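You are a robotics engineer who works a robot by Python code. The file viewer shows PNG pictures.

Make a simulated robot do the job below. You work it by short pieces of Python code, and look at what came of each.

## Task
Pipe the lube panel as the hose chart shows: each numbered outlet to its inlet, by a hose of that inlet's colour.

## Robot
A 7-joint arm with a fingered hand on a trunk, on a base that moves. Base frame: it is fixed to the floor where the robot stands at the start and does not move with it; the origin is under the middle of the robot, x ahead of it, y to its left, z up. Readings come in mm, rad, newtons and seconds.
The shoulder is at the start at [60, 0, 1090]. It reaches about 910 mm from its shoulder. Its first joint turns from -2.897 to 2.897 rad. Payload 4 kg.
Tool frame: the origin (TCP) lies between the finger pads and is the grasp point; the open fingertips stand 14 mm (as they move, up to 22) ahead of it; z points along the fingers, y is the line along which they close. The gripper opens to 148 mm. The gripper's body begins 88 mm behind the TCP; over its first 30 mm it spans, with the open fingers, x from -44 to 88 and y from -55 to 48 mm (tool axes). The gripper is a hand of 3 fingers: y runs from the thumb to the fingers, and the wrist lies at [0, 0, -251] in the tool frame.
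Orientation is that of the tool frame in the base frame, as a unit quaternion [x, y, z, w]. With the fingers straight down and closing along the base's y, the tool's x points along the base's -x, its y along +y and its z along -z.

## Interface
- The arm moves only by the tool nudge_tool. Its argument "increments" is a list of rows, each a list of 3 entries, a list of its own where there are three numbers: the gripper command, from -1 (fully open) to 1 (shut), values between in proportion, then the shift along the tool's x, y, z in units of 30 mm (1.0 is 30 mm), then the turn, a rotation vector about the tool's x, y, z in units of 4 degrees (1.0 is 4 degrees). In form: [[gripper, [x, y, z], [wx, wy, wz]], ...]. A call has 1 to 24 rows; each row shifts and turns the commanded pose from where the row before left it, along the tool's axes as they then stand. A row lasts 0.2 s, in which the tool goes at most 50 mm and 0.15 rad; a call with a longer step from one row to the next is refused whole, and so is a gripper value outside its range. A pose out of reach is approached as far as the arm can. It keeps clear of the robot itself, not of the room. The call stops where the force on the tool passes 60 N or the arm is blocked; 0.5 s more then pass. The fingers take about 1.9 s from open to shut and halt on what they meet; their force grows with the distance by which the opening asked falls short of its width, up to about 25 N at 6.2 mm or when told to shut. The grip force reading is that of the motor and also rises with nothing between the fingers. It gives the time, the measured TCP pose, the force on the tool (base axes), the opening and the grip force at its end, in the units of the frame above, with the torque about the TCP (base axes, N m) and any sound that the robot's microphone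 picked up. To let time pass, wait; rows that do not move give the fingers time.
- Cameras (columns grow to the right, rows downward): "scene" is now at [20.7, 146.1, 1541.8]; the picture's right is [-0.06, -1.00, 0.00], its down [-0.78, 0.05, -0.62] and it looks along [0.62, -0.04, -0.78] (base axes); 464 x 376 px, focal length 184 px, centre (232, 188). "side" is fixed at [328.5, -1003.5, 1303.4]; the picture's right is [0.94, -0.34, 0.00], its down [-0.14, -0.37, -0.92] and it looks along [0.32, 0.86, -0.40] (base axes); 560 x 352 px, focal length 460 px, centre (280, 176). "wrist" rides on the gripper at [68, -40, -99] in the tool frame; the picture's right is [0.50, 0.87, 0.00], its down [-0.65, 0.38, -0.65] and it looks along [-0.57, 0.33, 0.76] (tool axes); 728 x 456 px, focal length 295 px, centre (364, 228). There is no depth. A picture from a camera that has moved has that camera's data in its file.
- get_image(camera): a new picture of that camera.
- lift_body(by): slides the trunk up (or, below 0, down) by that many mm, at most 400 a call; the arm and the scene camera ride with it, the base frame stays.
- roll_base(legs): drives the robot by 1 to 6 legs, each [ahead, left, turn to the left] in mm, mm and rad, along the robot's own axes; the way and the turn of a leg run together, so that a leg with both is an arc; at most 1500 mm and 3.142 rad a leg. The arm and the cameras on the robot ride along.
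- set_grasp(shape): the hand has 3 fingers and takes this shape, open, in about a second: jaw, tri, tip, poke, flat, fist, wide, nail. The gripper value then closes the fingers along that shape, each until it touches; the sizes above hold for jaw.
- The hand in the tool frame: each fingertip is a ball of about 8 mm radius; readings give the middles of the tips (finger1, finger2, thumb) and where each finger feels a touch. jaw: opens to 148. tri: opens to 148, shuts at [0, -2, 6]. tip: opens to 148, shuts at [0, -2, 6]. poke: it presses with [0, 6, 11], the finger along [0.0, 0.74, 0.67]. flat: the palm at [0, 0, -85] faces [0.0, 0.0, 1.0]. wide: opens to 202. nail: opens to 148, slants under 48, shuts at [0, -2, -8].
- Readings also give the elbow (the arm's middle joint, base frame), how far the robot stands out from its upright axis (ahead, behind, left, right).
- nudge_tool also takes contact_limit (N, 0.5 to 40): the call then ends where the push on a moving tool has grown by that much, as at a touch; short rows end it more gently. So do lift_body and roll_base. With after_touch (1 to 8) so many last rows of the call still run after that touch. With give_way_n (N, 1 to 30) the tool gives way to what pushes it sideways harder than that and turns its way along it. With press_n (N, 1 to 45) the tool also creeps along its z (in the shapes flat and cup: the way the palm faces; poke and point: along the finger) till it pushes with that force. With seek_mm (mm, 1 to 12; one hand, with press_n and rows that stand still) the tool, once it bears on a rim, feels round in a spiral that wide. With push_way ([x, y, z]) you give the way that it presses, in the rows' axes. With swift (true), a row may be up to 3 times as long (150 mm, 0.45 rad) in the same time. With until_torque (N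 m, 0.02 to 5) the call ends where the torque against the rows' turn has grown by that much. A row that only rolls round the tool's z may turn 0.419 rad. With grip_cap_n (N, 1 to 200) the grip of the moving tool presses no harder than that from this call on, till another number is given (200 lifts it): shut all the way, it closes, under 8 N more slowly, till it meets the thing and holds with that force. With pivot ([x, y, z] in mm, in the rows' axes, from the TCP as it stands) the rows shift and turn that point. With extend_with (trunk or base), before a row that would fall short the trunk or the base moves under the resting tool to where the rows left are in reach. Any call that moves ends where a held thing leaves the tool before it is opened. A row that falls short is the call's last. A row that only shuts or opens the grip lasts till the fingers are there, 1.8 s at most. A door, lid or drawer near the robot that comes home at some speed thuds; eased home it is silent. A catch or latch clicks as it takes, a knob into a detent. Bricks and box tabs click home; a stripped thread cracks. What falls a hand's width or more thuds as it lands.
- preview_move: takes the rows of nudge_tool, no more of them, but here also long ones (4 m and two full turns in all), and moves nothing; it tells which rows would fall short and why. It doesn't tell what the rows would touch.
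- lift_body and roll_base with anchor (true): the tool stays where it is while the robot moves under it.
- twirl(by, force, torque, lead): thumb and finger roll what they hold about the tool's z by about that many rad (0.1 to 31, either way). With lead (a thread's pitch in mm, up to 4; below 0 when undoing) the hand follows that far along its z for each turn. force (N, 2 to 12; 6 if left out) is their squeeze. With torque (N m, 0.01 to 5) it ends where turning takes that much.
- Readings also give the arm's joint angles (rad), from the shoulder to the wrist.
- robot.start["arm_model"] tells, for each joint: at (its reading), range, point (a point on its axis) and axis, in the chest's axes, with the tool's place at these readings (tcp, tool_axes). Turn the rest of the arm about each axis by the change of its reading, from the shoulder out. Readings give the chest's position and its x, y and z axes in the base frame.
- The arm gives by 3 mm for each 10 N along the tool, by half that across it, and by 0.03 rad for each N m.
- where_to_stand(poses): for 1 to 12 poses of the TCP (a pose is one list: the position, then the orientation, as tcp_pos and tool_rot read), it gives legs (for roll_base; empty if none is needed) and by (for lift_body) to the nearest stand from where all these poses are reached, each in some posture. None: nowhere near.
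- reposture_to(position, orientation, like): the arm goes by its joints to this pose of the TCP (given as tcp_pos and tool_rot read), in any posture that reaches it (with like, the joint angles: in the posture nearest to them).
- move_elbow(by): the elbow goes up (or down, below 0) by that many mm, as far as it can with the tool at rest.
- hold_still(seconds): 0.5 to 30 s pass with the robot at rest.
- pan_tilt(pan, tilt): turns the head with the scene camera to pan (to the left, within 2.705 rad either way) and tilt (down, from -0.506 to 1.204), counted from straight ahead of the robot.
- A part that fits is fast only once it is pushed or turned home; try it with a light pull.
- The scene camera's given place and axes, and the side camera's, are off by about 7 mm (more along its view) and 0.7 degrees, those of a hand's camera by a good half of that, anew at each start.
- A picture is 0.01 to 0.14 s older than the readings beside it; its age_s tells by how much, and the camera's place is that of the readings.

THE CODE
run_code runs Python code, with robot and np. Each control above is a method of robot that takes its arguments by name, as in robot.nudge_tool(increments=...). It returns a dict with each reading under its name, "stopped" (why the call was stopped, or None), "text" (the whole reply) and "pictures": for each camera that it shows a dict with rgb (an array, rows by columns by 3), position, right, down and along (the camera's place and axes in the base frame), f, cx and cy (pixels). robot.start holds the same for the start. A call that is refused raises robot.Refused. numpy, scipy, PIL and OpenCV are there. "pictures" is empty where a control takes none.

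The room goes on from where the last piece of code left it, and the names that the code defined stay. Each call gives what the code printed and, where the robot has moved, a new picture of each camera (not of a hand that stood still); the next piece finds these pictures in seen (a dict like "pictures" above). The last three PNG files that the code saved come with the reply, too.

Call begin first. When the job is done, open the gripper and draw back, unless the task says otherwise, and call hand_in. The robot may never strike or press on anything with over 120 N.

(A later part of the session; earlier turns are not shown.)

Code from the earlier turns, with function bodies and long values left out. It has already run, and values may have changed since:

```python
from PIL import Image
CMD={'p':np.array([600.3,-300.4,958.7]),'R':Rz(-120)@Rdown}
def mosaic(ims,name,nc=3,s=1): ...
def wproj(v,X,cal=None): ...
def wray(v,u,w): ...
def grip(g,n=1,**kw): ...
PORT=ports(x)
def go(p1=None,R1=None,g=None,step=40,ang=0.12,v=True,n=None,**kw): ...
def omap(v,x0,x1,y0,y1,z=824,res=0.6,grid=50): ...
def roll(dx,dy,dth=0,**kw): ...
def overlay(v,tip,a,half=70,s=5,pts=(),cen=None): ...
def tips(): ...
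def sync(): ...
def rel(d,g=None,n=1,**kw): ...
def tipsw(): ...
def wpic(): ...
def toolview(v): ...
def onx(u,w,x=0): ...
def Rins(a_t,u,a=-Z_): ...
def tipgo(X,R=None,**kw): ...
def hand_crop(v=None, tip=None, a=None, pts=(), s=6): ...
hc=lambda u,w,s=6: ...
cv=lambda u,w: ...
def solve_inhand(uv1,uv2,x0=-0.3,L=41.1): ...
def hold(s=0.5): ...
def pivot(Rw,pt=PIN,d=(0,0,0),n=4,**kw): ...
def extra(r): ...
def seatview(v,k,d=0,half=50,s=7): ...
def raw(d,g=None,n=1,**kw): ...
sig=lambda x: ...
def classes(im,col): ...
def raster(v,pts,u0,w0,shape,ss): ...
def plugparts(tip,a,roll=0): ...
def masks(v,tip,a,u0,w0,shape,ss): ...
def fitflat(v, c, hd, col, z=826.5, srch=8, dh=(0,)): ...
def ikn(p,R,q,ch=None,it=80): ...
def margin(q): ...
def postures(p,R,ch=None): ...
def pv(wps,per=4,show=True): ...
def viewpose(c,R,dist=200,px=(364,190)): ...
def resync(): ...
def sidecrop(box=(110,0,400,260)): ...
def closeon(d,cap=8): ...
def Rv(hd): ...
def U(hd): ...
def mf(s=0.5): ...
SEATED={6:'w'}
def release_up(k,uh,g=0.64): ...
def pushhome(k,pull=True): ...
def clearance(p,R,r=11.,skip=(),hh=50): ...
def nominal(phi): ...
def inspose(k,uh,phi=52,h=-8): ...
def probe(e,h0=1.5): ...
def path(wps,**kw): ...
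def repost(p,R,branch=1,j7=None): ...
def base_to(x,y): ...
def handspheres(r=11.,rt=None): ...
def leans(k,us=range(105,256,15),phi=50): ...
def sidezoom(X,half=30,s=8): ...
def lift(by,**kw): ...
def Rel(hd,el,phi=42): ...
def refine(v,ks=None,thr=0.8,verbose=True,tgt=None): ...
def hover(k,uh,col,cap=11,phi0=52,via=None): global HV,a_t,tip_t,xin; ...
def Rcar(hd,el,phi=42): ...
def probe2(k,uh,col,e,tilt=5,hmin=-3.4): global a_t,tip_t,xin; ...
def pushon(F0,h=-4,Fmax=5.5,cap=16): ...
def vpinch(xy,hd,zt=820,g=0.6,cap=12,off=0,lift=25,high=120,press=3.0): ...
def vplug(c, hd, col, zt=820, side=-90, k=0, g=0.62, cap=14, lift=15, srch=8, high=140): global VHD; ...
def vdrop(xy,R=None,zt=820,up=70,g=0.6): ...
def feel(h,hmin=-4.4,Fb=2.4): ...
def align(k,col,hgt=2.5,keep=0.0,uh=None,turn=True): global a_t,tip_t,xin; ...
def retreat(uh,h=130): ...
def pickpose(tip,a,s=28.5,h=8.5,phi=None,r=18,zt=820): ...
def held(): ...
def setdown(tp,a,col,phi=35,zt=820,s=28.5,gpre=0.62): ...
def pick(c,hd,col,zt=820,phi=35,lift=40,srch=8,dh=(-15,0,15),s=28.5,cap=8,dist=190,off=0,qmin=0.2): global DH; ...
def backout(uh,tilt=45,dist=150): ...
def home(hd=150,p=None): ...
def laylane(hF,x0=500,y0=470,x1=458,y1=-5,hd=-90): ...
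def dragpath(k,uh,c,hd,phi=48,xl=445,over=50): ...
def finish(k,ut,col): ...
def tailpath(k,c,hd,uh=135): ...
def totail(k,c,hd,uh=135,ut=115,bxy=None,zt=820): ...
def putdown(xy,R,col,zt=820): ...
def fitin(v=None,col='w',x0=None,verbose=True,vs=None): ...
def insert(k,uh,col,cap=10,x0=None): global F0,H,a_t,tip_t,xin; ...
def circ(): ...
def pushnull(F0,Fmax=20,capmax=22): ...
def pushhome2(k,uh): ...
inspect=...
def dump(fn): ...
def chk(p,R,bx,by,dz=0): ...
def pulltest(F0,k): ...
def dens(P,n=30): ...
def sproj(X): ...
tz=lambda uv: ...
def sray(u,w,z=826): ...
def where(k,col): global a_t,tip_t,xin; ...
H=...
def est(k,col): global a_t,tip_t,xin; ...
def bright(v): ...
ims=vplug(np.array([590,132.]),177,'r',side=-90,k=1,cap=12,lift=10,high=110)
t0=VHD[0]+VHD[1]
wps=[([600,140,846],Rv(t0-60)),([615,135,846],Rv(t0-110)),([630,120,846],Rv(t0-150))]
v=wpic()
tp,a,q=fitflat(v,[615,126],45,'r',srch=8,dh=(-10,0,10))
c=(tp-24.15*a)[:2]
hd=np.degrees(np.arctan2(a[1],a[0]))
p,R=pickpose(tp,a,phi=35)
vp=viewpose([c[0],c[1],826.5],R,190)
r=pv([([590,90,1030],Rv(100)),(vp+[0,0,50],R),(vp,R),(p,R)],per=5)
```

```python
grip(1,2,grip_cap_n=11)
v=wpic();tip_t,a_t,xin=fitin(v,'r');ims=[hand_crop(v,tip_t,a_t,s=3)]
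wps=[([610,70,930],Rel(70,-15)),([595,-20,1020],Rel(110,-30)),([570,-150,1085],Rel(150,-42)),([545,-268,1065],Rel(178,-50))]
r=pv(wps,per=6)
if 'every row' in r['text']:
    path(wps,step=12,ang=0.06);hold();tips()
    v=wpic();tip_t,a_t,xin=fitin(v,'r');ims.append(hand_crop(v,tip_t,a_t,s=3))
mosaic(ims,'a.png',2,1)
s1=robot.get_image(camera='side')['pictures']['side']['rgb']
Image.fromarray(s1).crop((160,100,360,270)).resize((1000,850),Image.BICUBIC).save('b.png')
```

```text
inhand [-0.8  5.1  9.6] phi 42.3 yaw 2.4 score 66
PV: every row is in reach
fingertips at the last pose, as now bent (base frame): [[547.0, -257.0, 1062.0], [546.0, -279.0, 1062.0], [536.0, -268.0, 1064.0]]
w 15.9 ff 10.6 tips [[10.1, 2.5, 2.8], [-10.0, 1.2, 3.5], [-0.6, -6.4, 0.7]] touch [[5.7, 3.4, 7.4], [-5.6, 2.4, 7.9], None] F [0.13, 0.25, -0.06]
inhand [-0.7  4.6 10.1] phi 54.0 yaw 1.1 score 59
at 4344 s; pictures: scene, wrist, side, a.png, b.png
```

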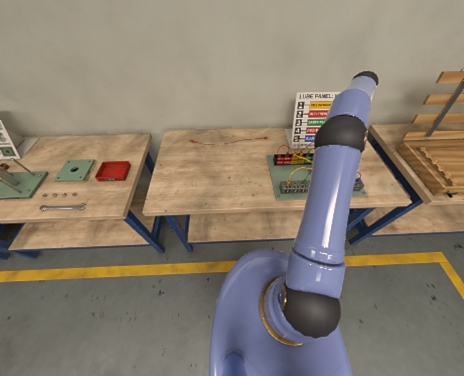

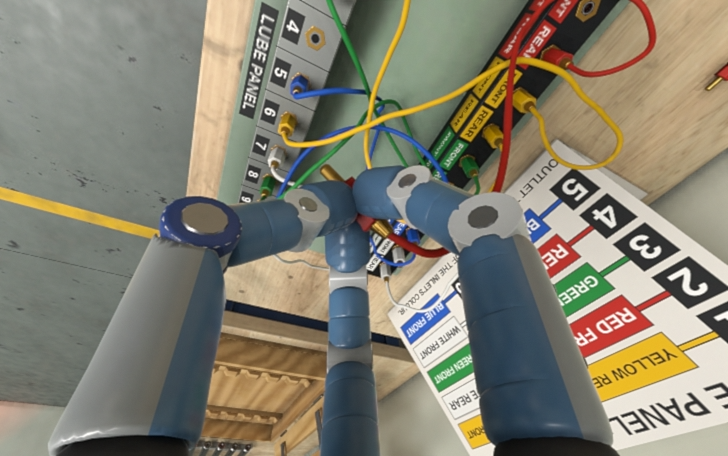

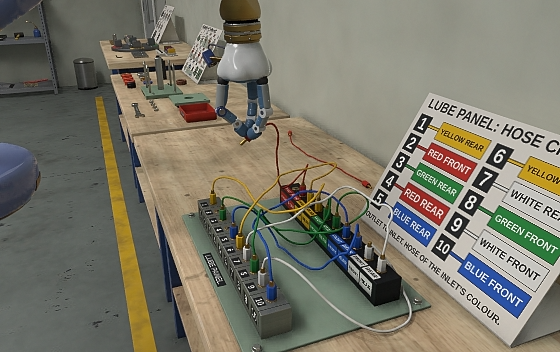

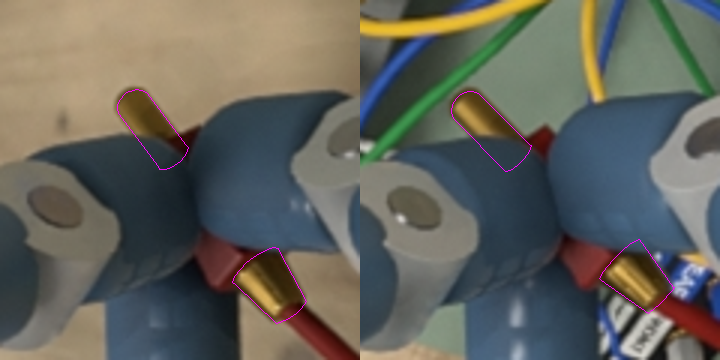

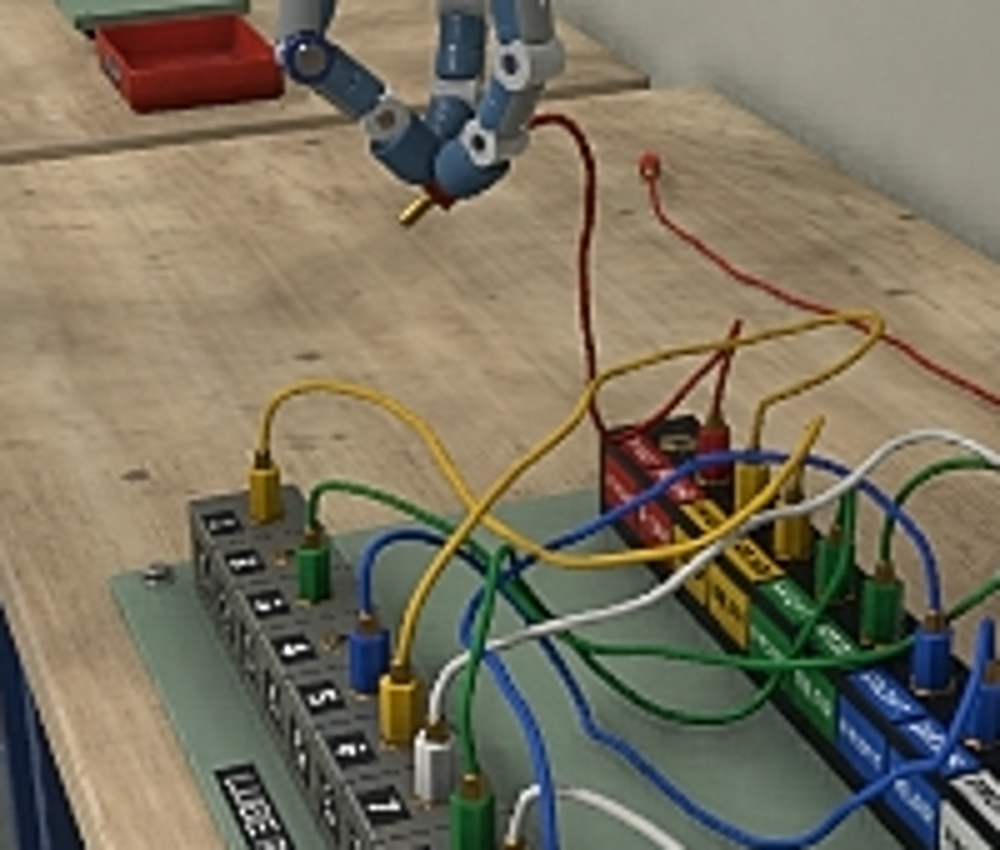

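```python
roll(-25,-15,anchor=True);hold();sync()
pi,Ri=inspose(3,182,52,30)
wps=[([495,-260,990],Rel(182,-66)),(pi+[-8,0,6],Ri)]
r=pv(wps,per=6)
if 'every row' in r['text']:
    path(wps,step=10,ang=0.05);hold();tips()
    v=wpic();tip_t,a_t,xin=fitin(v,'r');mosaic([hand_crop(v,tip_t,a_t,[PORT[3]],s=4)],'a.png',1,1)
s1=robot.get_image(camera='side')['pictures']['side']['rgb']
Image.fromarray(s1).crop((160,120,340,280)).resize((900,800),Image.BICUBIC).save('b.png')
```

```text
rolled [-93.6, -35.8, -0.008] [-95.8, -35.0, 1146.3] None ['touch: [[6.3, 2.9, 8.1], [-6.1, 2.9, 7.6], -]']
PV: every row is in reach
fingertips at the last pose, as now bent (base frame): [[487.0, -243.0, 933.0], [487.0, -263.0, 933.0], [480.0, -254.0, 927.0]]
w 15.9 ff 11.1 tips [[10.1, 2.5, 2.8], [-10.0, 1.2, 3.5], [0.2, -7.8, 0.7]] touch [[5.2, 2.4, 8.8], [-6.5, 3.6, 8.3], [-0.1, -3.0, 4.2]] F [0.01, -0.1, -0.29]
inhand [-0.6  4.9 10.2] phi 58.7 yaw 1.6 score 60
at 4352 s; pictures: scene, wrist, side, a.png, b.png
```

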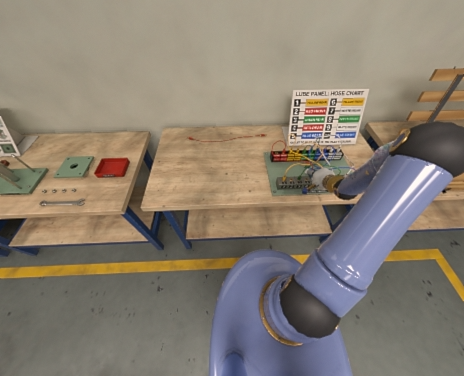

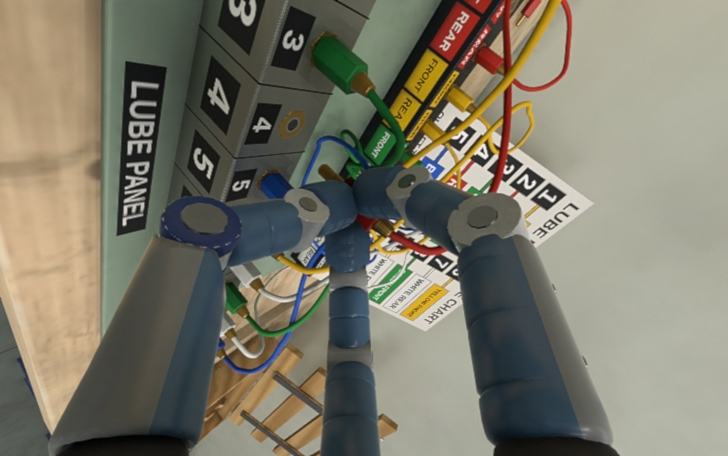

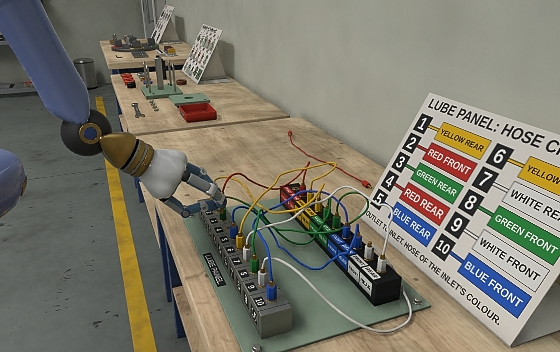

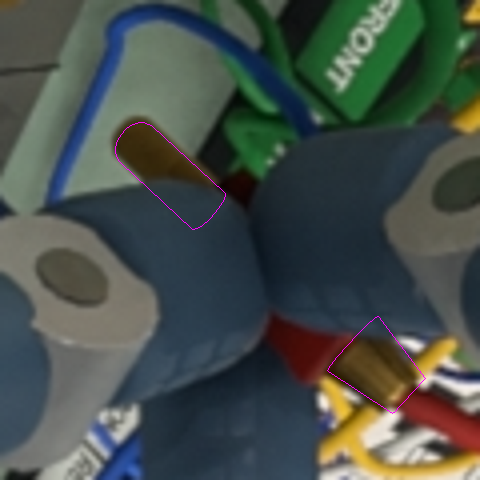

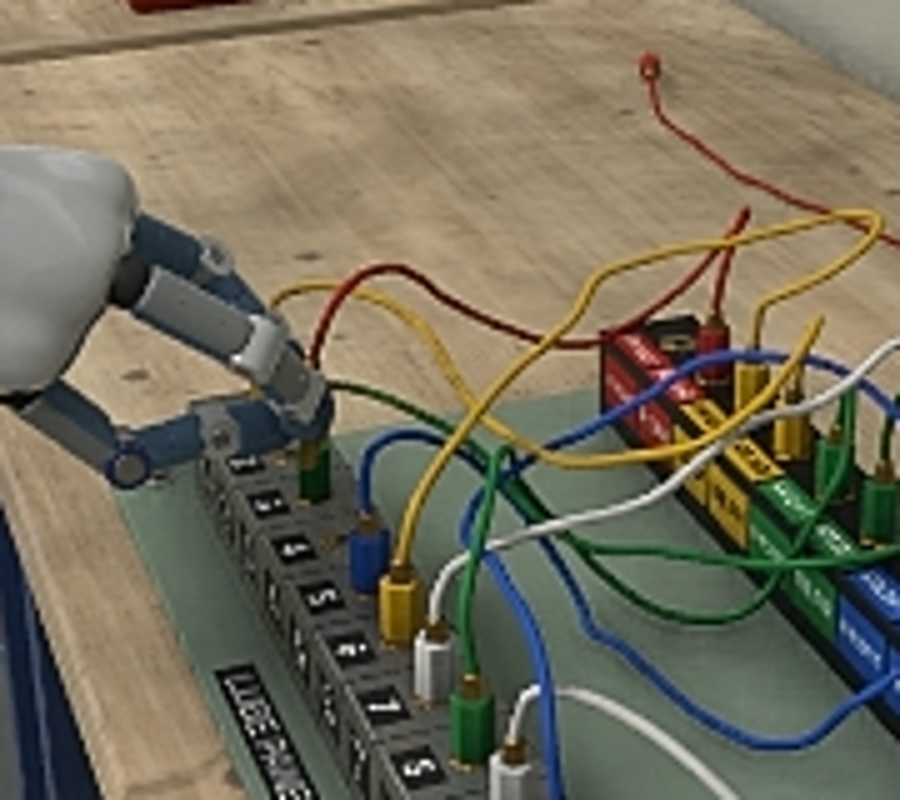

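```python
src=inspect.getsource(fitin).replace('(x[1]-6.6)','(x[1]-PY)')
PY=4.4;exec(src)
ok=insert(3,182,'r',cap=11);print(ok,H,xin[3]*2)
```

```text
inhand [-0.5  4.7 10. ] phi 58.2 yaw 1.4 score 62
keep 3 clear [('f270', 'ob', 3.6), ('f30', 2, 5.9), ('f150', 4, 9.4)]
inhand [-0.5  4.6 10.2] phi 59.2 yaw 1.6 score 63
  e [-0.16  0.46  6.05] a [-0.07  0.   -1.  ]
inhand [-0.4  4.4 10.3] phi 59.9 yaw 2.0 score 62
  e [-1.25  0.89  4.05] a [-0.06  0.01 -1.  ]
feel [(0.5, -0.1), (-0.5, 0.5), (-1.5, 1.0), (-2.5, 1.4), (-3.5, 2.1)] [-1.13  0.45  2.06]
w 15.9 ff 10.5 tips [[10.4, 1.6, 3.3], [-10.2, 1.8, 3.3], [0.0, -6.9, 1.5]] touch [[5.7, 3.5, 8.7], [-5.9, 3.4, 9.2], [0.1, -6.0, 6.2]] F [-1.46, 0.22, 1.94]
 pivot [1.37 0.34 1.82]
['stopped in row 2: the held thing left the tool; the commanded pose is now the measured one']
 pivot [1.47 0.42 1.78]
pushon [(-6.2, 3.7), (-7.5, 3.4), (-8.8, 3.6), (-10.1, 5.6), (-11.4, 6.9)] [0.62 0.46 6.87]
w 14.9 ff 14.0 tips [[10.8, 2.6, 3.5], [-9.7, 2.7, 2.8], [0.1, -5.7, 1.6]] touch [[5.6, 4.8, 9.3], [-5.7, 3.9, 7.8], None] F [0.29, 0.23, 6.75]
True -11.400000000000002 59.94281458668233
at 4372 s; pictures: scene, wrist, side, b.png
```

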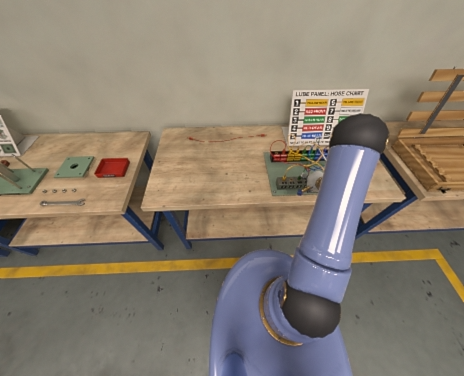

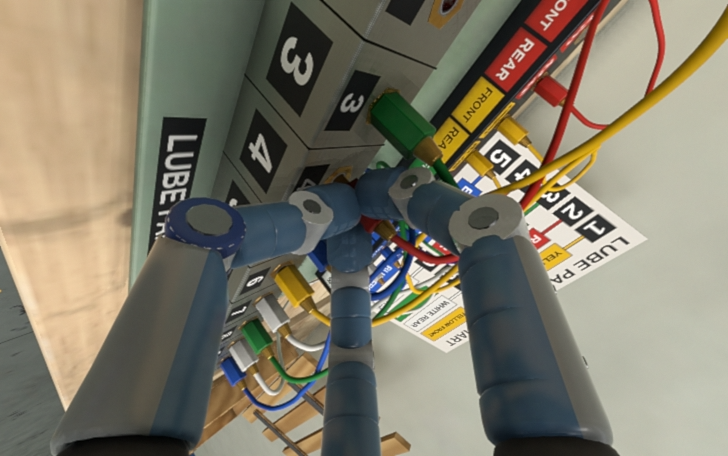

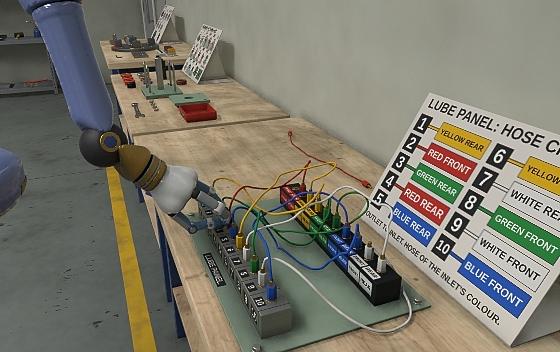

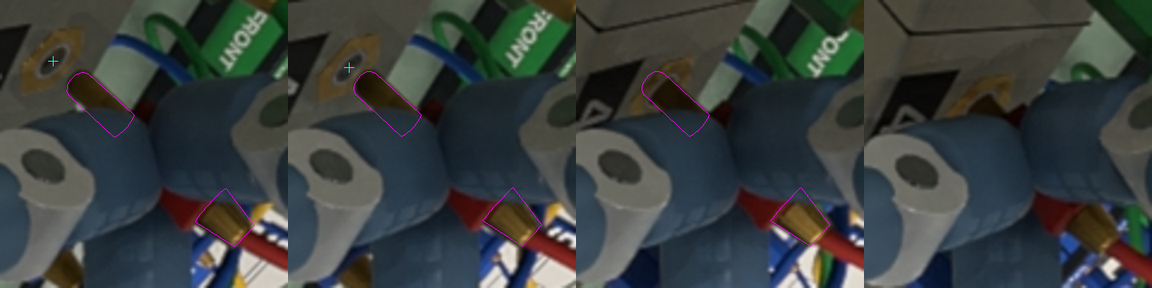

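```python
release_up(3,183,g=0.70);ok,ims=pushhome2(3,183);mosaic(ims,'a.png',2,1)
if ok: SEATED[3]='r'
```

```text
no ports
no ports
w 6.3 ff 14.2 tips [[11.1, 6.0, 6.0], [-11.2, 5.7, 6.6], [0.0, -10.5, 6.5]] touch [[6.5, 2.0, 5.9], [-6.0, 4.1, 5.6], [-0.6, -4.8, 6.1]] F [0.83, 0.41, 0.44]
(array([0.01, 1.48]), np.float64(11.977706061376162), array([ 22.18, 159.36, -90.04]))
([1.0, 0.7, 1.8], -0.3, [0.0, 1.5], [22.0, 159.0, -90.0], [])
([0.8, 0.2, 3.3], -0.6, [0.0, 1.5], [22.0, 159.0, -90.0], [])
([-0.1, 0.3, 5.9], -0.9, [-0.1, 1.4], [16.0, 159.0, -89.0], [])
([0.4, -0.0, 8.1], -1.3, [-0.1, 1.4], [16.0, 159.0, -89.0], [])
([0.2, 0.9, 10.0], -3.3, [-0.1, 1.4], [16.0, 159.0, -89.0], [])
([0.1, 0.4, 11.0], -4.5, [-0.1, 1.7], [14.0, 160.0, -89.0], [])
([0.1, 0.3, 10.5], -5.5, [-0.1, 1.7], [14.0, 160.0, -89.0], [])
([0.4, 0.7, 9.0], -6.2, [0.7, 1.0], [19.0, 158.0, -94.0], ['heard: snap'])
([-0.3, 1.3, 11.1], -8.0, [0.0, 1.6], [15.0, 157.0, -90.0], [])
([-0.6, 1.0, 14.3], -8.2, [0.2, 1.4], [16.0, 155.0, -91.0], [])
  pull [-0.51 -0.07 -2.58] 1.7
refine [(1, 0.89)] [ 0.9  -0.32  0.2 ] res 0.01
SNAP
at 4404 s; pictures: scene, wrist, side, a.png
```

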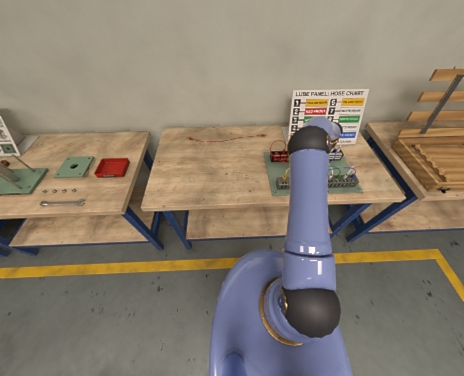

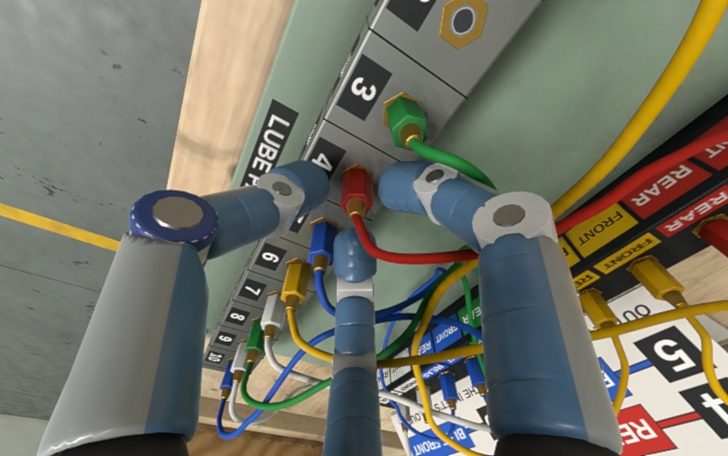

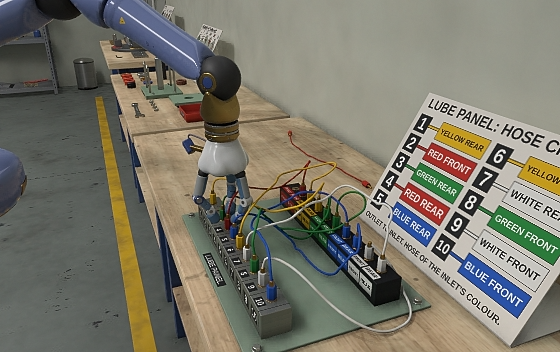

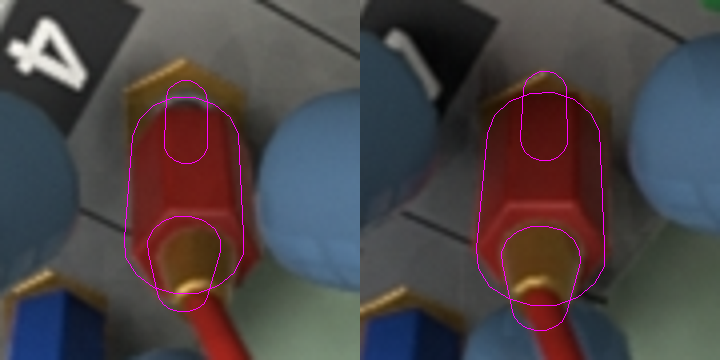

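```python
ok=backout(182,tilt=35,dist=70);print(ok)
if ok:
    go(CMD['p']+[0,0,100],v=False,step=15,contact_limit=3)
    path([([480,-150,1080],Rv(160))],g=0)
    base_to(60,-20);sync()
    path([([650,-60,1050],Rv(150))],g=0);hold();vB=refine(wpic())
    path([([640,-130,1050],Rv(200))],g=0);hold();vC=refine(wpic())
    Image.fromarray(vB['rgb']).save('a.png')
    s1=robot.get_image(camera='side')['pictures']['side']['rgb']
    Image.fromarray(s1).crop((190,130,370,270)).resize((1080,840),Image.BICUBIC).save('b.png')
```

```text
True
rolled [61.4, -18.7, -0.008] [60.7, -18.8, 1145.6] None []
no ports
no ports
at 4423 s; pictures: scene, wrist, side, a.png, b.png
```

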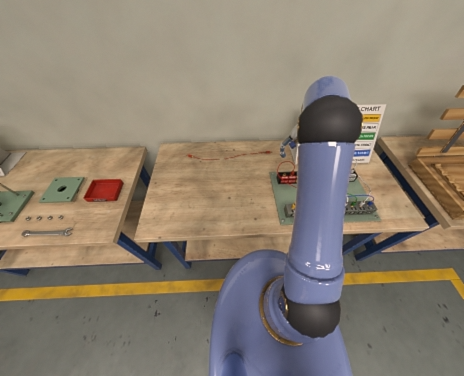

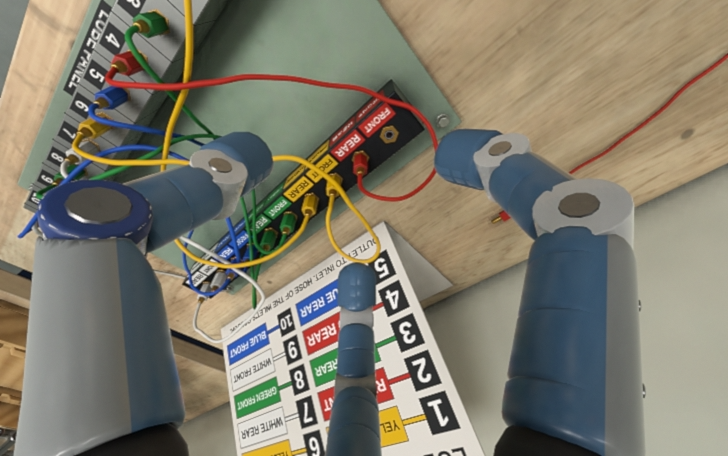

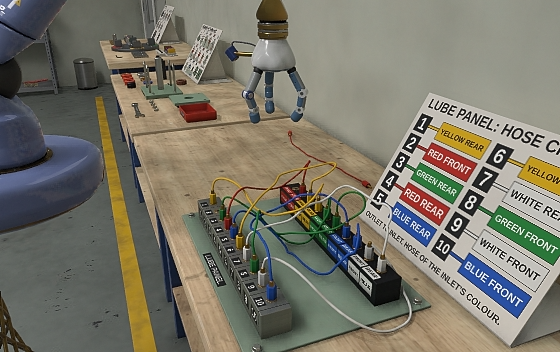

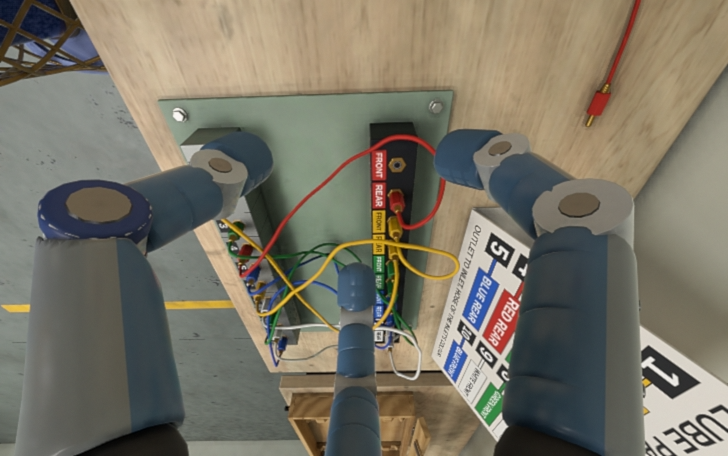

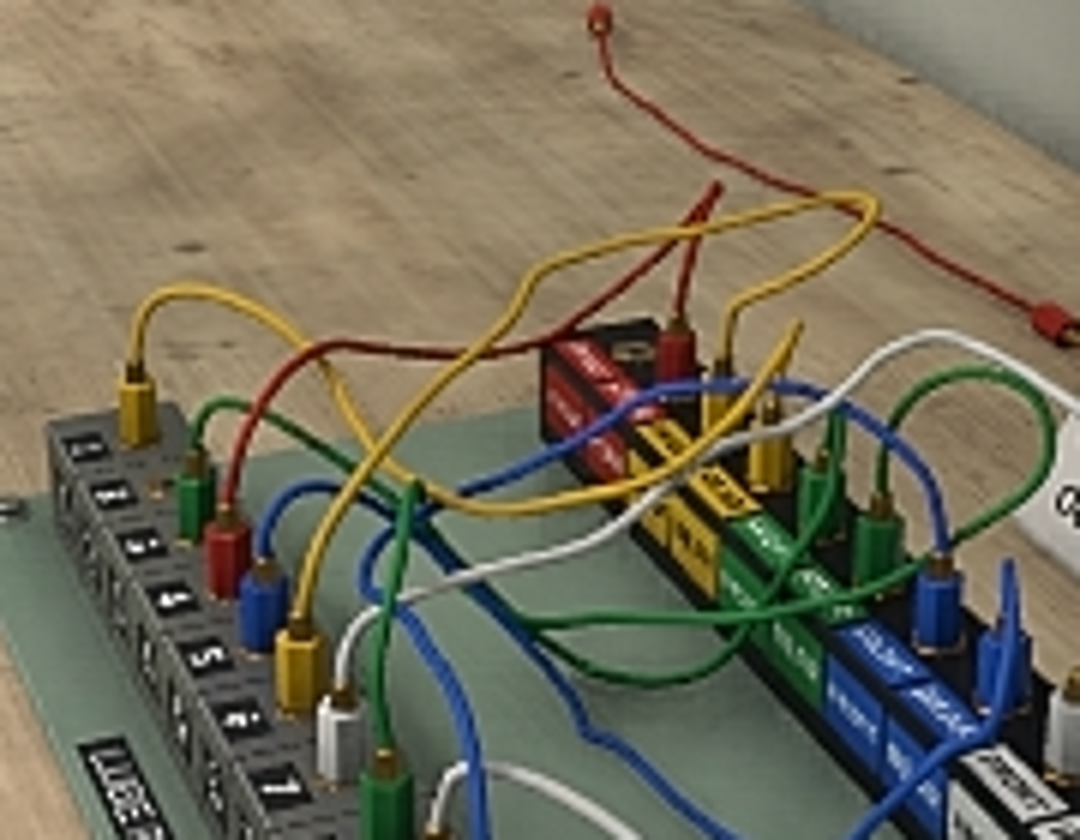

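```python
PB=np.array([(399,212),(405,225),(420,225),(436,208),(443,185),(438,158),(425,144),(405,137),(388,138),(370,149),(347,162),(320,186),(295,209),(275,237),(260,260)],float)
PC=np.array([(360,176),(363,191),(380,198),(400,198),(420,187),(434,170),(436,140),(425,120),(405,105),(380,96),(360,89),(330,85),(290,79),(250,77),(210,83),(170,87),(130,85),(110,80)],float)
DC=dens(PC)
offs=np.array([-12,11])/7
DS=dens(np.array([(683,315),(695,250),(718,187),(690,225),(640,275),(570,330),(500,352),(430,353),(370,346),(320,348),(270,390),(238,460)],float))/6+[190,130]-0.5
for uv in PB:
    o,d=wray(vB,*uv);res=[]
    for z in np.arange(860,1000,1.0):
        X=o+d*(z-o[2])/d[2];res.append((np.linalg.norm(DC-wproj(vC,X),axis=1).min()**2+(np.linalg.norm(DS-sproj(X)-offs,axis=1).min()*1.5)**2,X))
    e,X=min(res,key=lambda r:r[0]);print(uv,np.round(X),round(e**.5,1))
```

```text
[399. 212.] [ 689. -171.  901.] 3.3
[405. 225.] [ 693. -172.  921.] 0.4
[420. 225.] [ 705. -160.  935.] 0.4
[436. 208.] [ 717. -141.  935.] 0.1
[443. 185.] [ 722. -124.  923.] 0.5
[438. 158.] [ 719. -107.  905.] 0.6
[425. 144.] [ 708. -100.  892.] 1.1
[405. 137.] [691. -99. 878.] 0.5
[388. 138.] [ 676. -104.  870.] 1.9
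[370. 149.] [ 659. -115.  872.] 1.0
[347. 162.] [ 636. -127.  876.] 2.1
[320. 186.] [ 608. -147.  888.] 2.5
[295. 209.] [ 582. -166.  903.] 3.6
[275. 237.] [ 560. -191.  918.] 2.3
[260. 260.] [ 541. -215.  928.] 1.6
at 4423 s; pictures: none, as the robot has not moved
```

```python
PY=6.0
path([([660,-20,1060],Rv(150))],g=0)
base_to(76,260);sync()
path([([730,400,1000],Rv(170))],g=0);hold();v=wpic()
Image.fromarray(np.array(omap(v,700,1000,100,520,z=826,res=0.5))).save('a.png')
```

```text
rolled [77.8, 261.3, -0.013] [75.0, 262.0, 1146.2] None []
at 4430 s; pictures: scene, wrist, side, a.png
```

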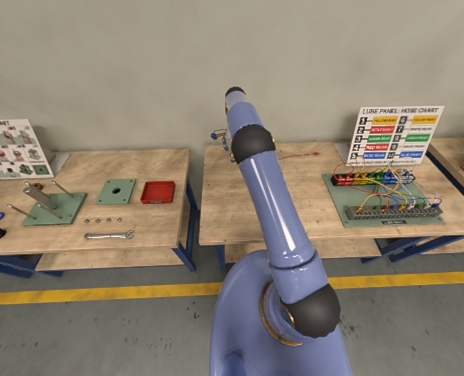

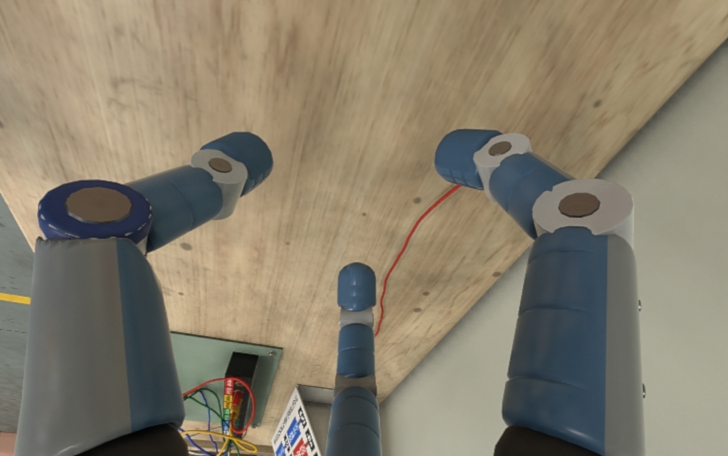

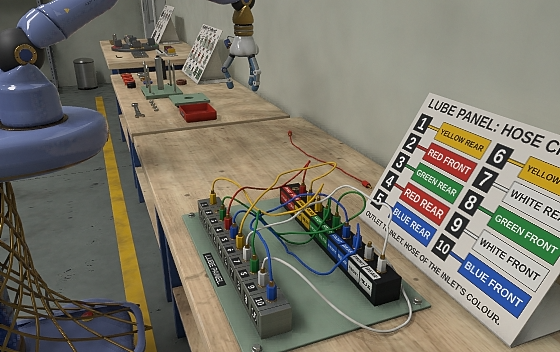

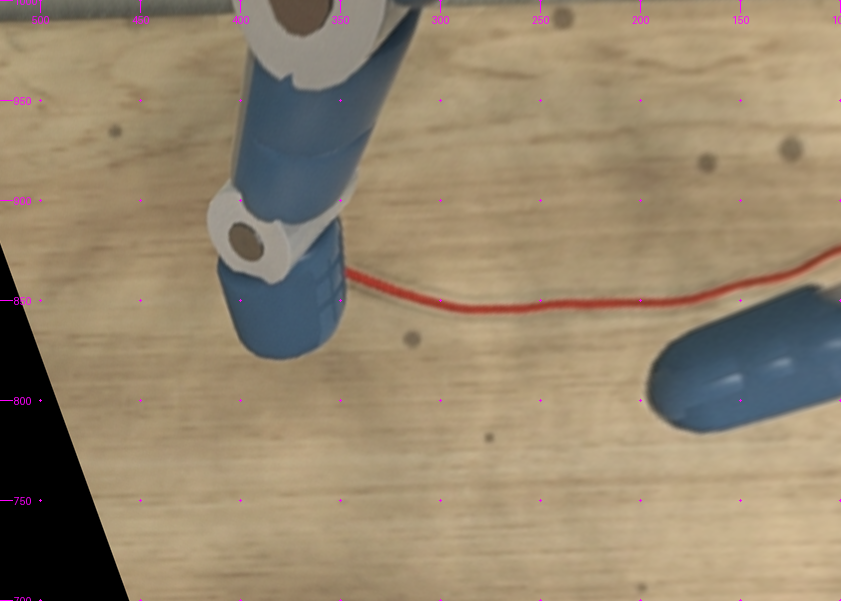

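```python
c=np.array([875,376.]);hd=68;a=U(hd);tp=np.r_[c,826.5]+24.15*a
for off in (-6,-10,-13):
    DH=off;p,R=pickpose(tp,a,phi=35);vp=viewpose([c[0],c[1],826.5],R,190);DH=0
    print(off,p-251*R[:,2],vp-251*R[:,2])
    r=pv([(vp+[0,0,50],R),(vp,R),(p,R)],per=6)
    if 'every row' in r['text']:break
print([np.round(q,2) for q in postures(vp,R)])
```

```text
-6 [776.96 190.64 983.28] [ 778.49  147.58 1020.61]
PV: would fall short: row 3, 4, 5, 6, 14, 18 (row 3: the arm is stretched; short by 21.0 mm and 0.227 rad; the last pose is in reach with the trunk moved by -50.0 mm; with extend_with the robot looks for a place from which the rows are in reach)
fingertips at the last pose, as now bent (base frame): [[905.0, 348.0, 818.0], [836.0, 384.0, 818.0], [889.0, 400.0, 873.0]]
-10 [764.55 197.81 983.28] [ 762.8   154.87 1020.61]
PV: every row is in reach
fingertips at the last pose, as now bent (base frame): [[904.0, 345.0, 818.0], [837.0, 386.0, 817.0], [891.0, 399.0, 873.0]]
[array([0.22, 1.45, 0.2 , 0.65, 0.93, 0.92, 1.34]), array([ 0.07,  1.46, -0.29,  0.65, -1.7 , -1.07, -1.87])]
at 4430 s; pictures: scene, wrist, side
```

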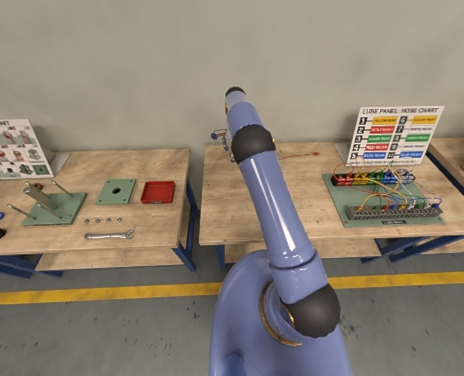

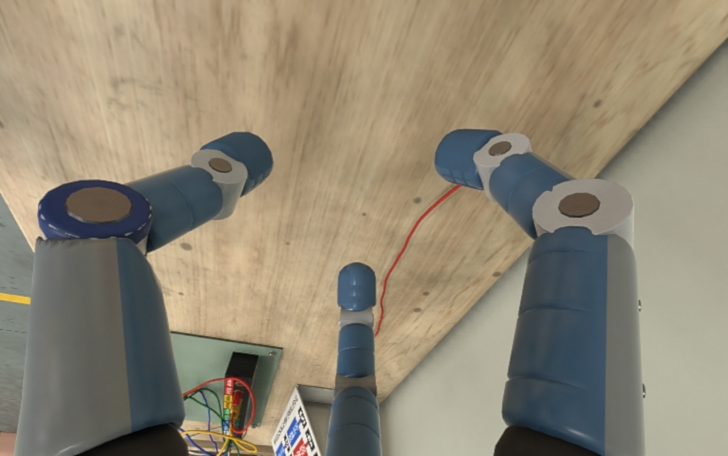

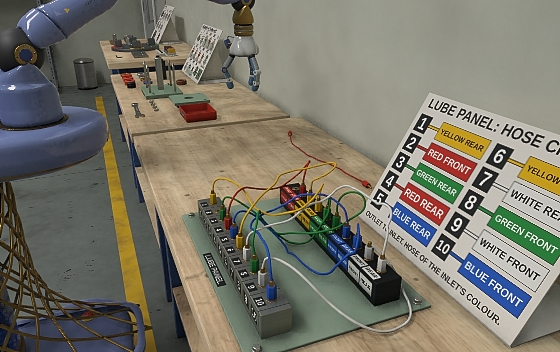

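```python
path([([740,330,980],Rel(90,-20,35))],g=0.2)
base_to(78,190);sync()
DH=-11;p,R=pickpose(tp,a,phi=35);vp=viewpose([c[0],c[1],826.5],R,190);DH=0
r=pv([(vp+[0,0,50],R),(vp,R),(p,R)],per=6)
if 'every row' in r['text']: pick(c,hd,'r',off=-11)
```

```text
rolled [78.4, 188.1, 0.009] [75.9, 191.6, 1145.2] None []
PV: every row is in reach
fingertips at the last pose, as now bent (base frame): [[897.0, 349.0, 822.0], [844.0, 384.0, 821.0], [888.0, 394.0, 868.0]]
fit r centre [873.05 372.96] hd 70.2 q 0.64
finger z [827.46 827.88] dz 0.4 [[21.9, 17.8, 11.1], [-22.1, 17.6, 11.4], None]
fit r centre [873.37 374.41] hd 69.7 q 0.70
correction [-1.01  1.94  0.  ] dh -0.7
w 18.5 ff 7.7 tips [[13.1, 2.7, 3.1], [-12.8, 3.0, 2.9], [0.4, -9.7, 2.0]] touch [[7.8, 5.3, 3.7], [-8.2, 4.8, 5.4], [-0.3, -4.1, 6.6]] F [-0.4, -1.14, 2.4]
   z [830.49 830.4  841.31]
w 17.9 ff 7.8 tips [[11.3, 3.6, 3.3], [-11.2, 2.6, 3.6], [0.1, -9.3, 1.8]] touch [[6.1, 6.3, 6.2], [-6.3, 4.7, 8.3], None] F [-0.4, -0.1, -0.6]
at 4473 s; pictures: scene, wrist, side, a.png
```

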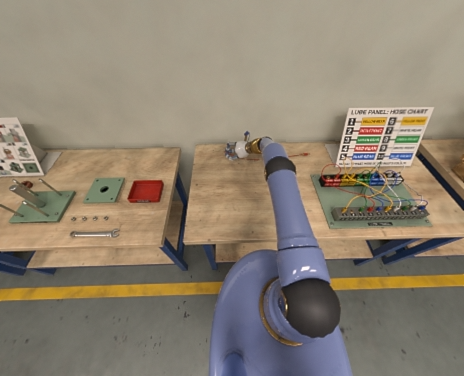

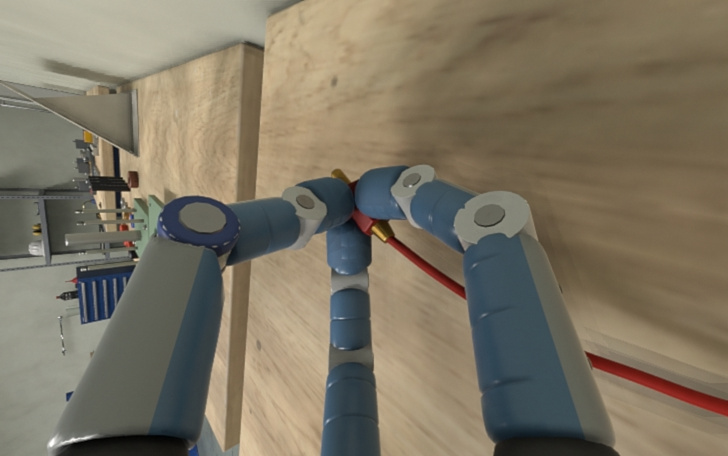

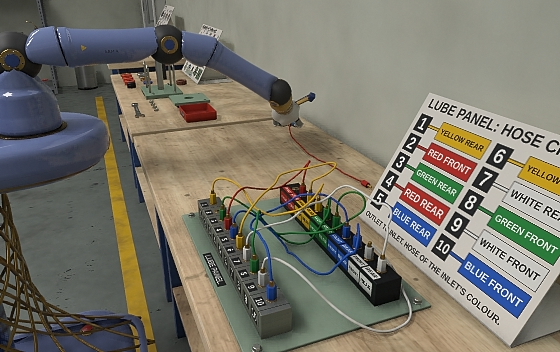

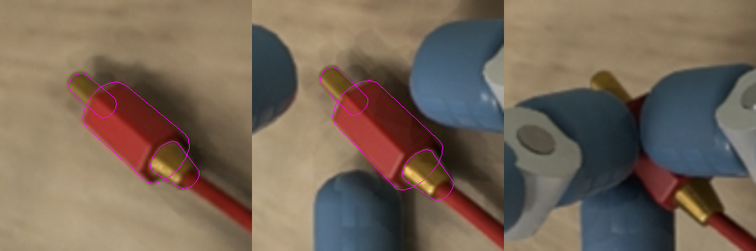

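```python
grip(1,2,grip_cap_n=11)
v=wpic();tip_t,a_t,xin=fitin(v,'r');ims=[hand_crop(v,tip_t,a_t,s=3)]
wps=[([790,400,900],Rel(80,-3)),([640,480,930],Rel(105,-3)),([510,560,1000],Rel(115,-5)),([495,575,1110],Rel(115,-10))]
r=pv(wps,per=6)
if 'every row' in r['text']:
    path(wps,step=15,ang=0.06);hold();tips()
    v=wpic();tip_t,a_t,xin=fitin(v,'r');ims.append(hand_crop(v,tip_t,a_t,s=3))
mosaic(ims,'a.png',2,1)
```

```text
inhand [-0.7  6.   9.8] phi 42.6 yaw -0.5 score 67
PV: every row is in reach
fingertips at the last pose, as now bent (base frame): [[505.0, 580.0, 1108.0], [486.0, 571.0, 1108.0], [493.0, 581.0, 1115.0]]
w 14.9 ff 11.3 tips [[11.3, 3.6, 3.3], [-10.5, 1.6, 3.1], [-0.7, -7.1, 0.7]] touch [[6.1, 4.2, 8.4], [-4.7, 4.0, 7.3], None] F [0.0, -0.14, 0.17]
inhand [-0.7  5.8 10.2] phi 48.5 yaw -0.6 score 31
at 4486 s; pictures: scene, wrist, side, a.png
```

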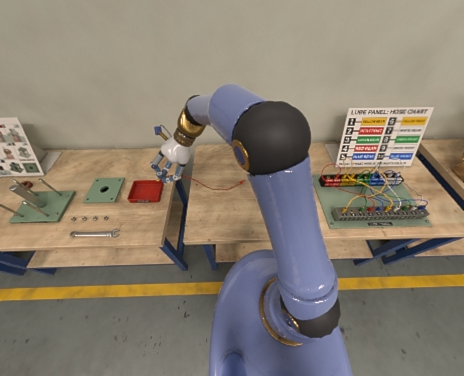

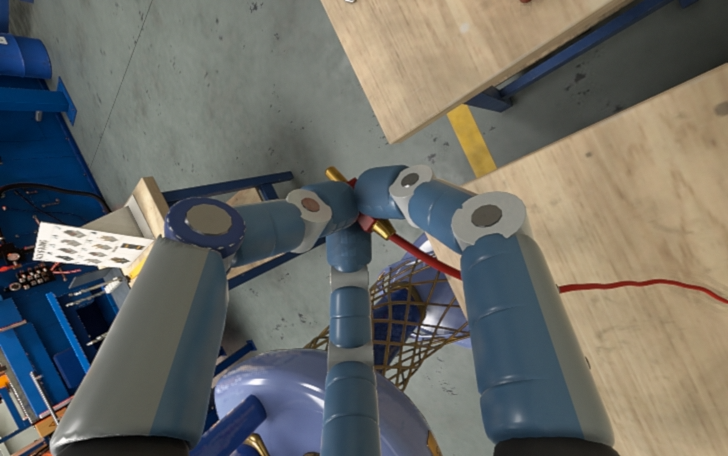

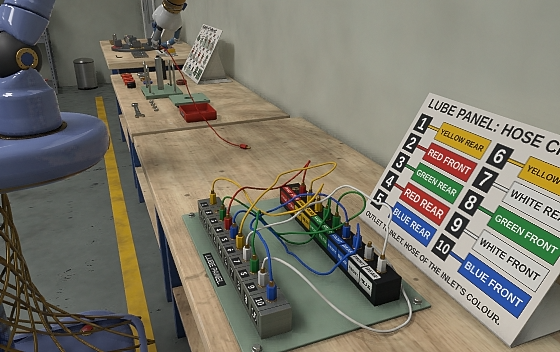

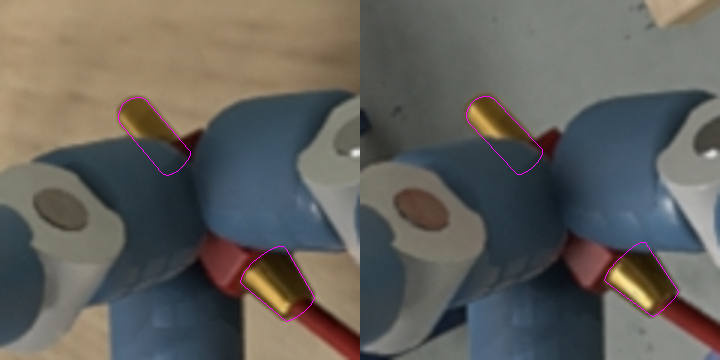

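```python
print(sray(243,147))
wps=[([490,580,1170],Rel(115,-10)),([520,450,1100],Rel(120,-22)),([560,290,1030],Rel(128,-42))]
r=pv(wps,per=6)
if 'every row' in r['text']:
    path(wps,step=15,ang=0.06);hold();tips()
    roll(-10,-190,anchor=True);hold();sync()
    k=10;yk=PORT[k][1];pi,Ri=inspose(k,130,50,30)
    wps=[([620,130,995],Rel(132,-75)),([675,yk+130,975],Rel(130,-86)),(pi+[-10,35,25],Ri)]
    r=pv(wps,per=6)
```

```text
[679.   281.76 826.  ]
PV: every row is in reach
fingertips at the last pose, as now bent (base frame): [[570.0, 296.0, 1028.0], [553.0, 284.0, 1028.0], [556.0, 297.0, 1031.0]]
w 14.9 ff 11.0 tips [[11.3, 3.6, 3.3], [-10.5, 1.6, 3.1], [-0.7, -7.1, 0.7]] touch [[5.2, 3.3, 7.8], [-4.6, 3.6, 7.3], None] F [-0.34, 0.19, 0.22]
rolled [68.7, 0.2, 0.004] [66.6, 1.9, 1146.1] None ['touch: [[5.4, 4.0, 9.1], [-4.3, 4.2, 8.0], -]']
PV: every row is in reach
fingertips at the last pose, as now bent (base frame): [[681.0, -86.0, 953.0], [665.0, -99.0, 952.0], [668.0, -87.0, 947.0]]
at 4500 s; pictures: scene, wrist, side
```

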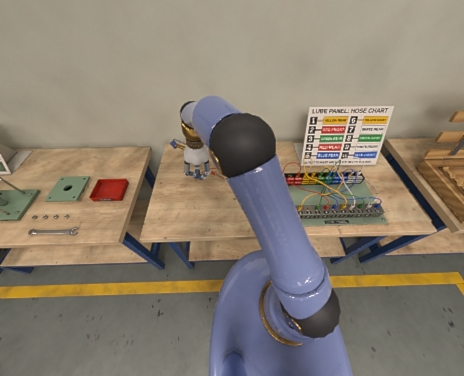

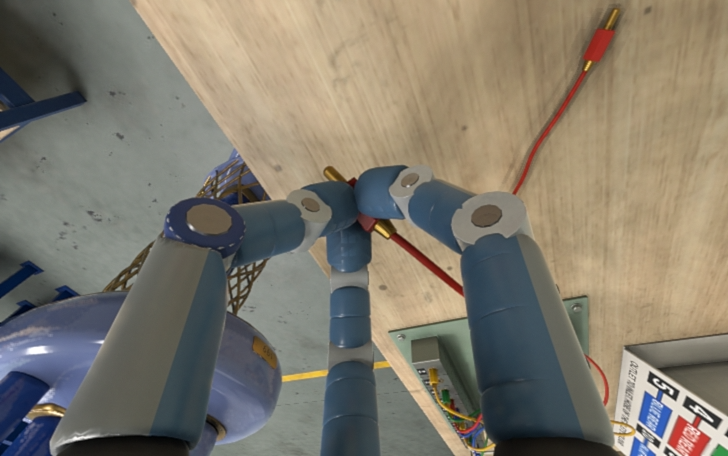

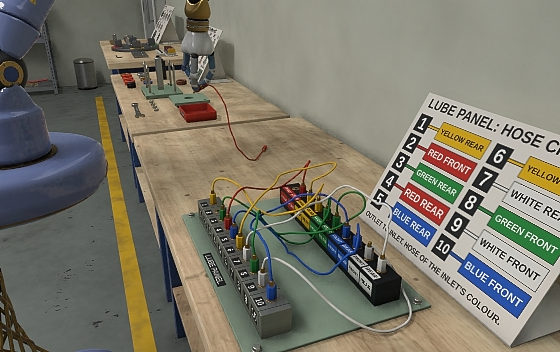

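```python
path(wps,step=15,ang=0.06);hold();tips()
v=wpic();tip_t,a_t,xin=fitin(v,'r');mosaic([hand_crop(v,tip_t,a_t,[PORT[10]],s=3)],'a.png',1,1)
s1=robot.get_image(camera='side')['pictures']['side']['rgb']
Image.fromarray(s1).crop((190,100,390,270)).resize((1000,850),Image.BICUBIC).save('b.png')
```

```text
w 14.9 ff 10.9 tips [[10.8, 1.8, 4.0], [-10.0, 2.2, 4.4], [-0.7, -7.1, 0.7]] touch [[5.8, 3.8, 7.8], [-4.7, 5.0, 8.2], None] F [0.05, 0.23, -0.4]
inhand [-0.5  5.9 10.3] phi 56.4 yaw 0.1 score 52
at 4508 s; pictures: scene, wrist, side, a.png, b.png
```

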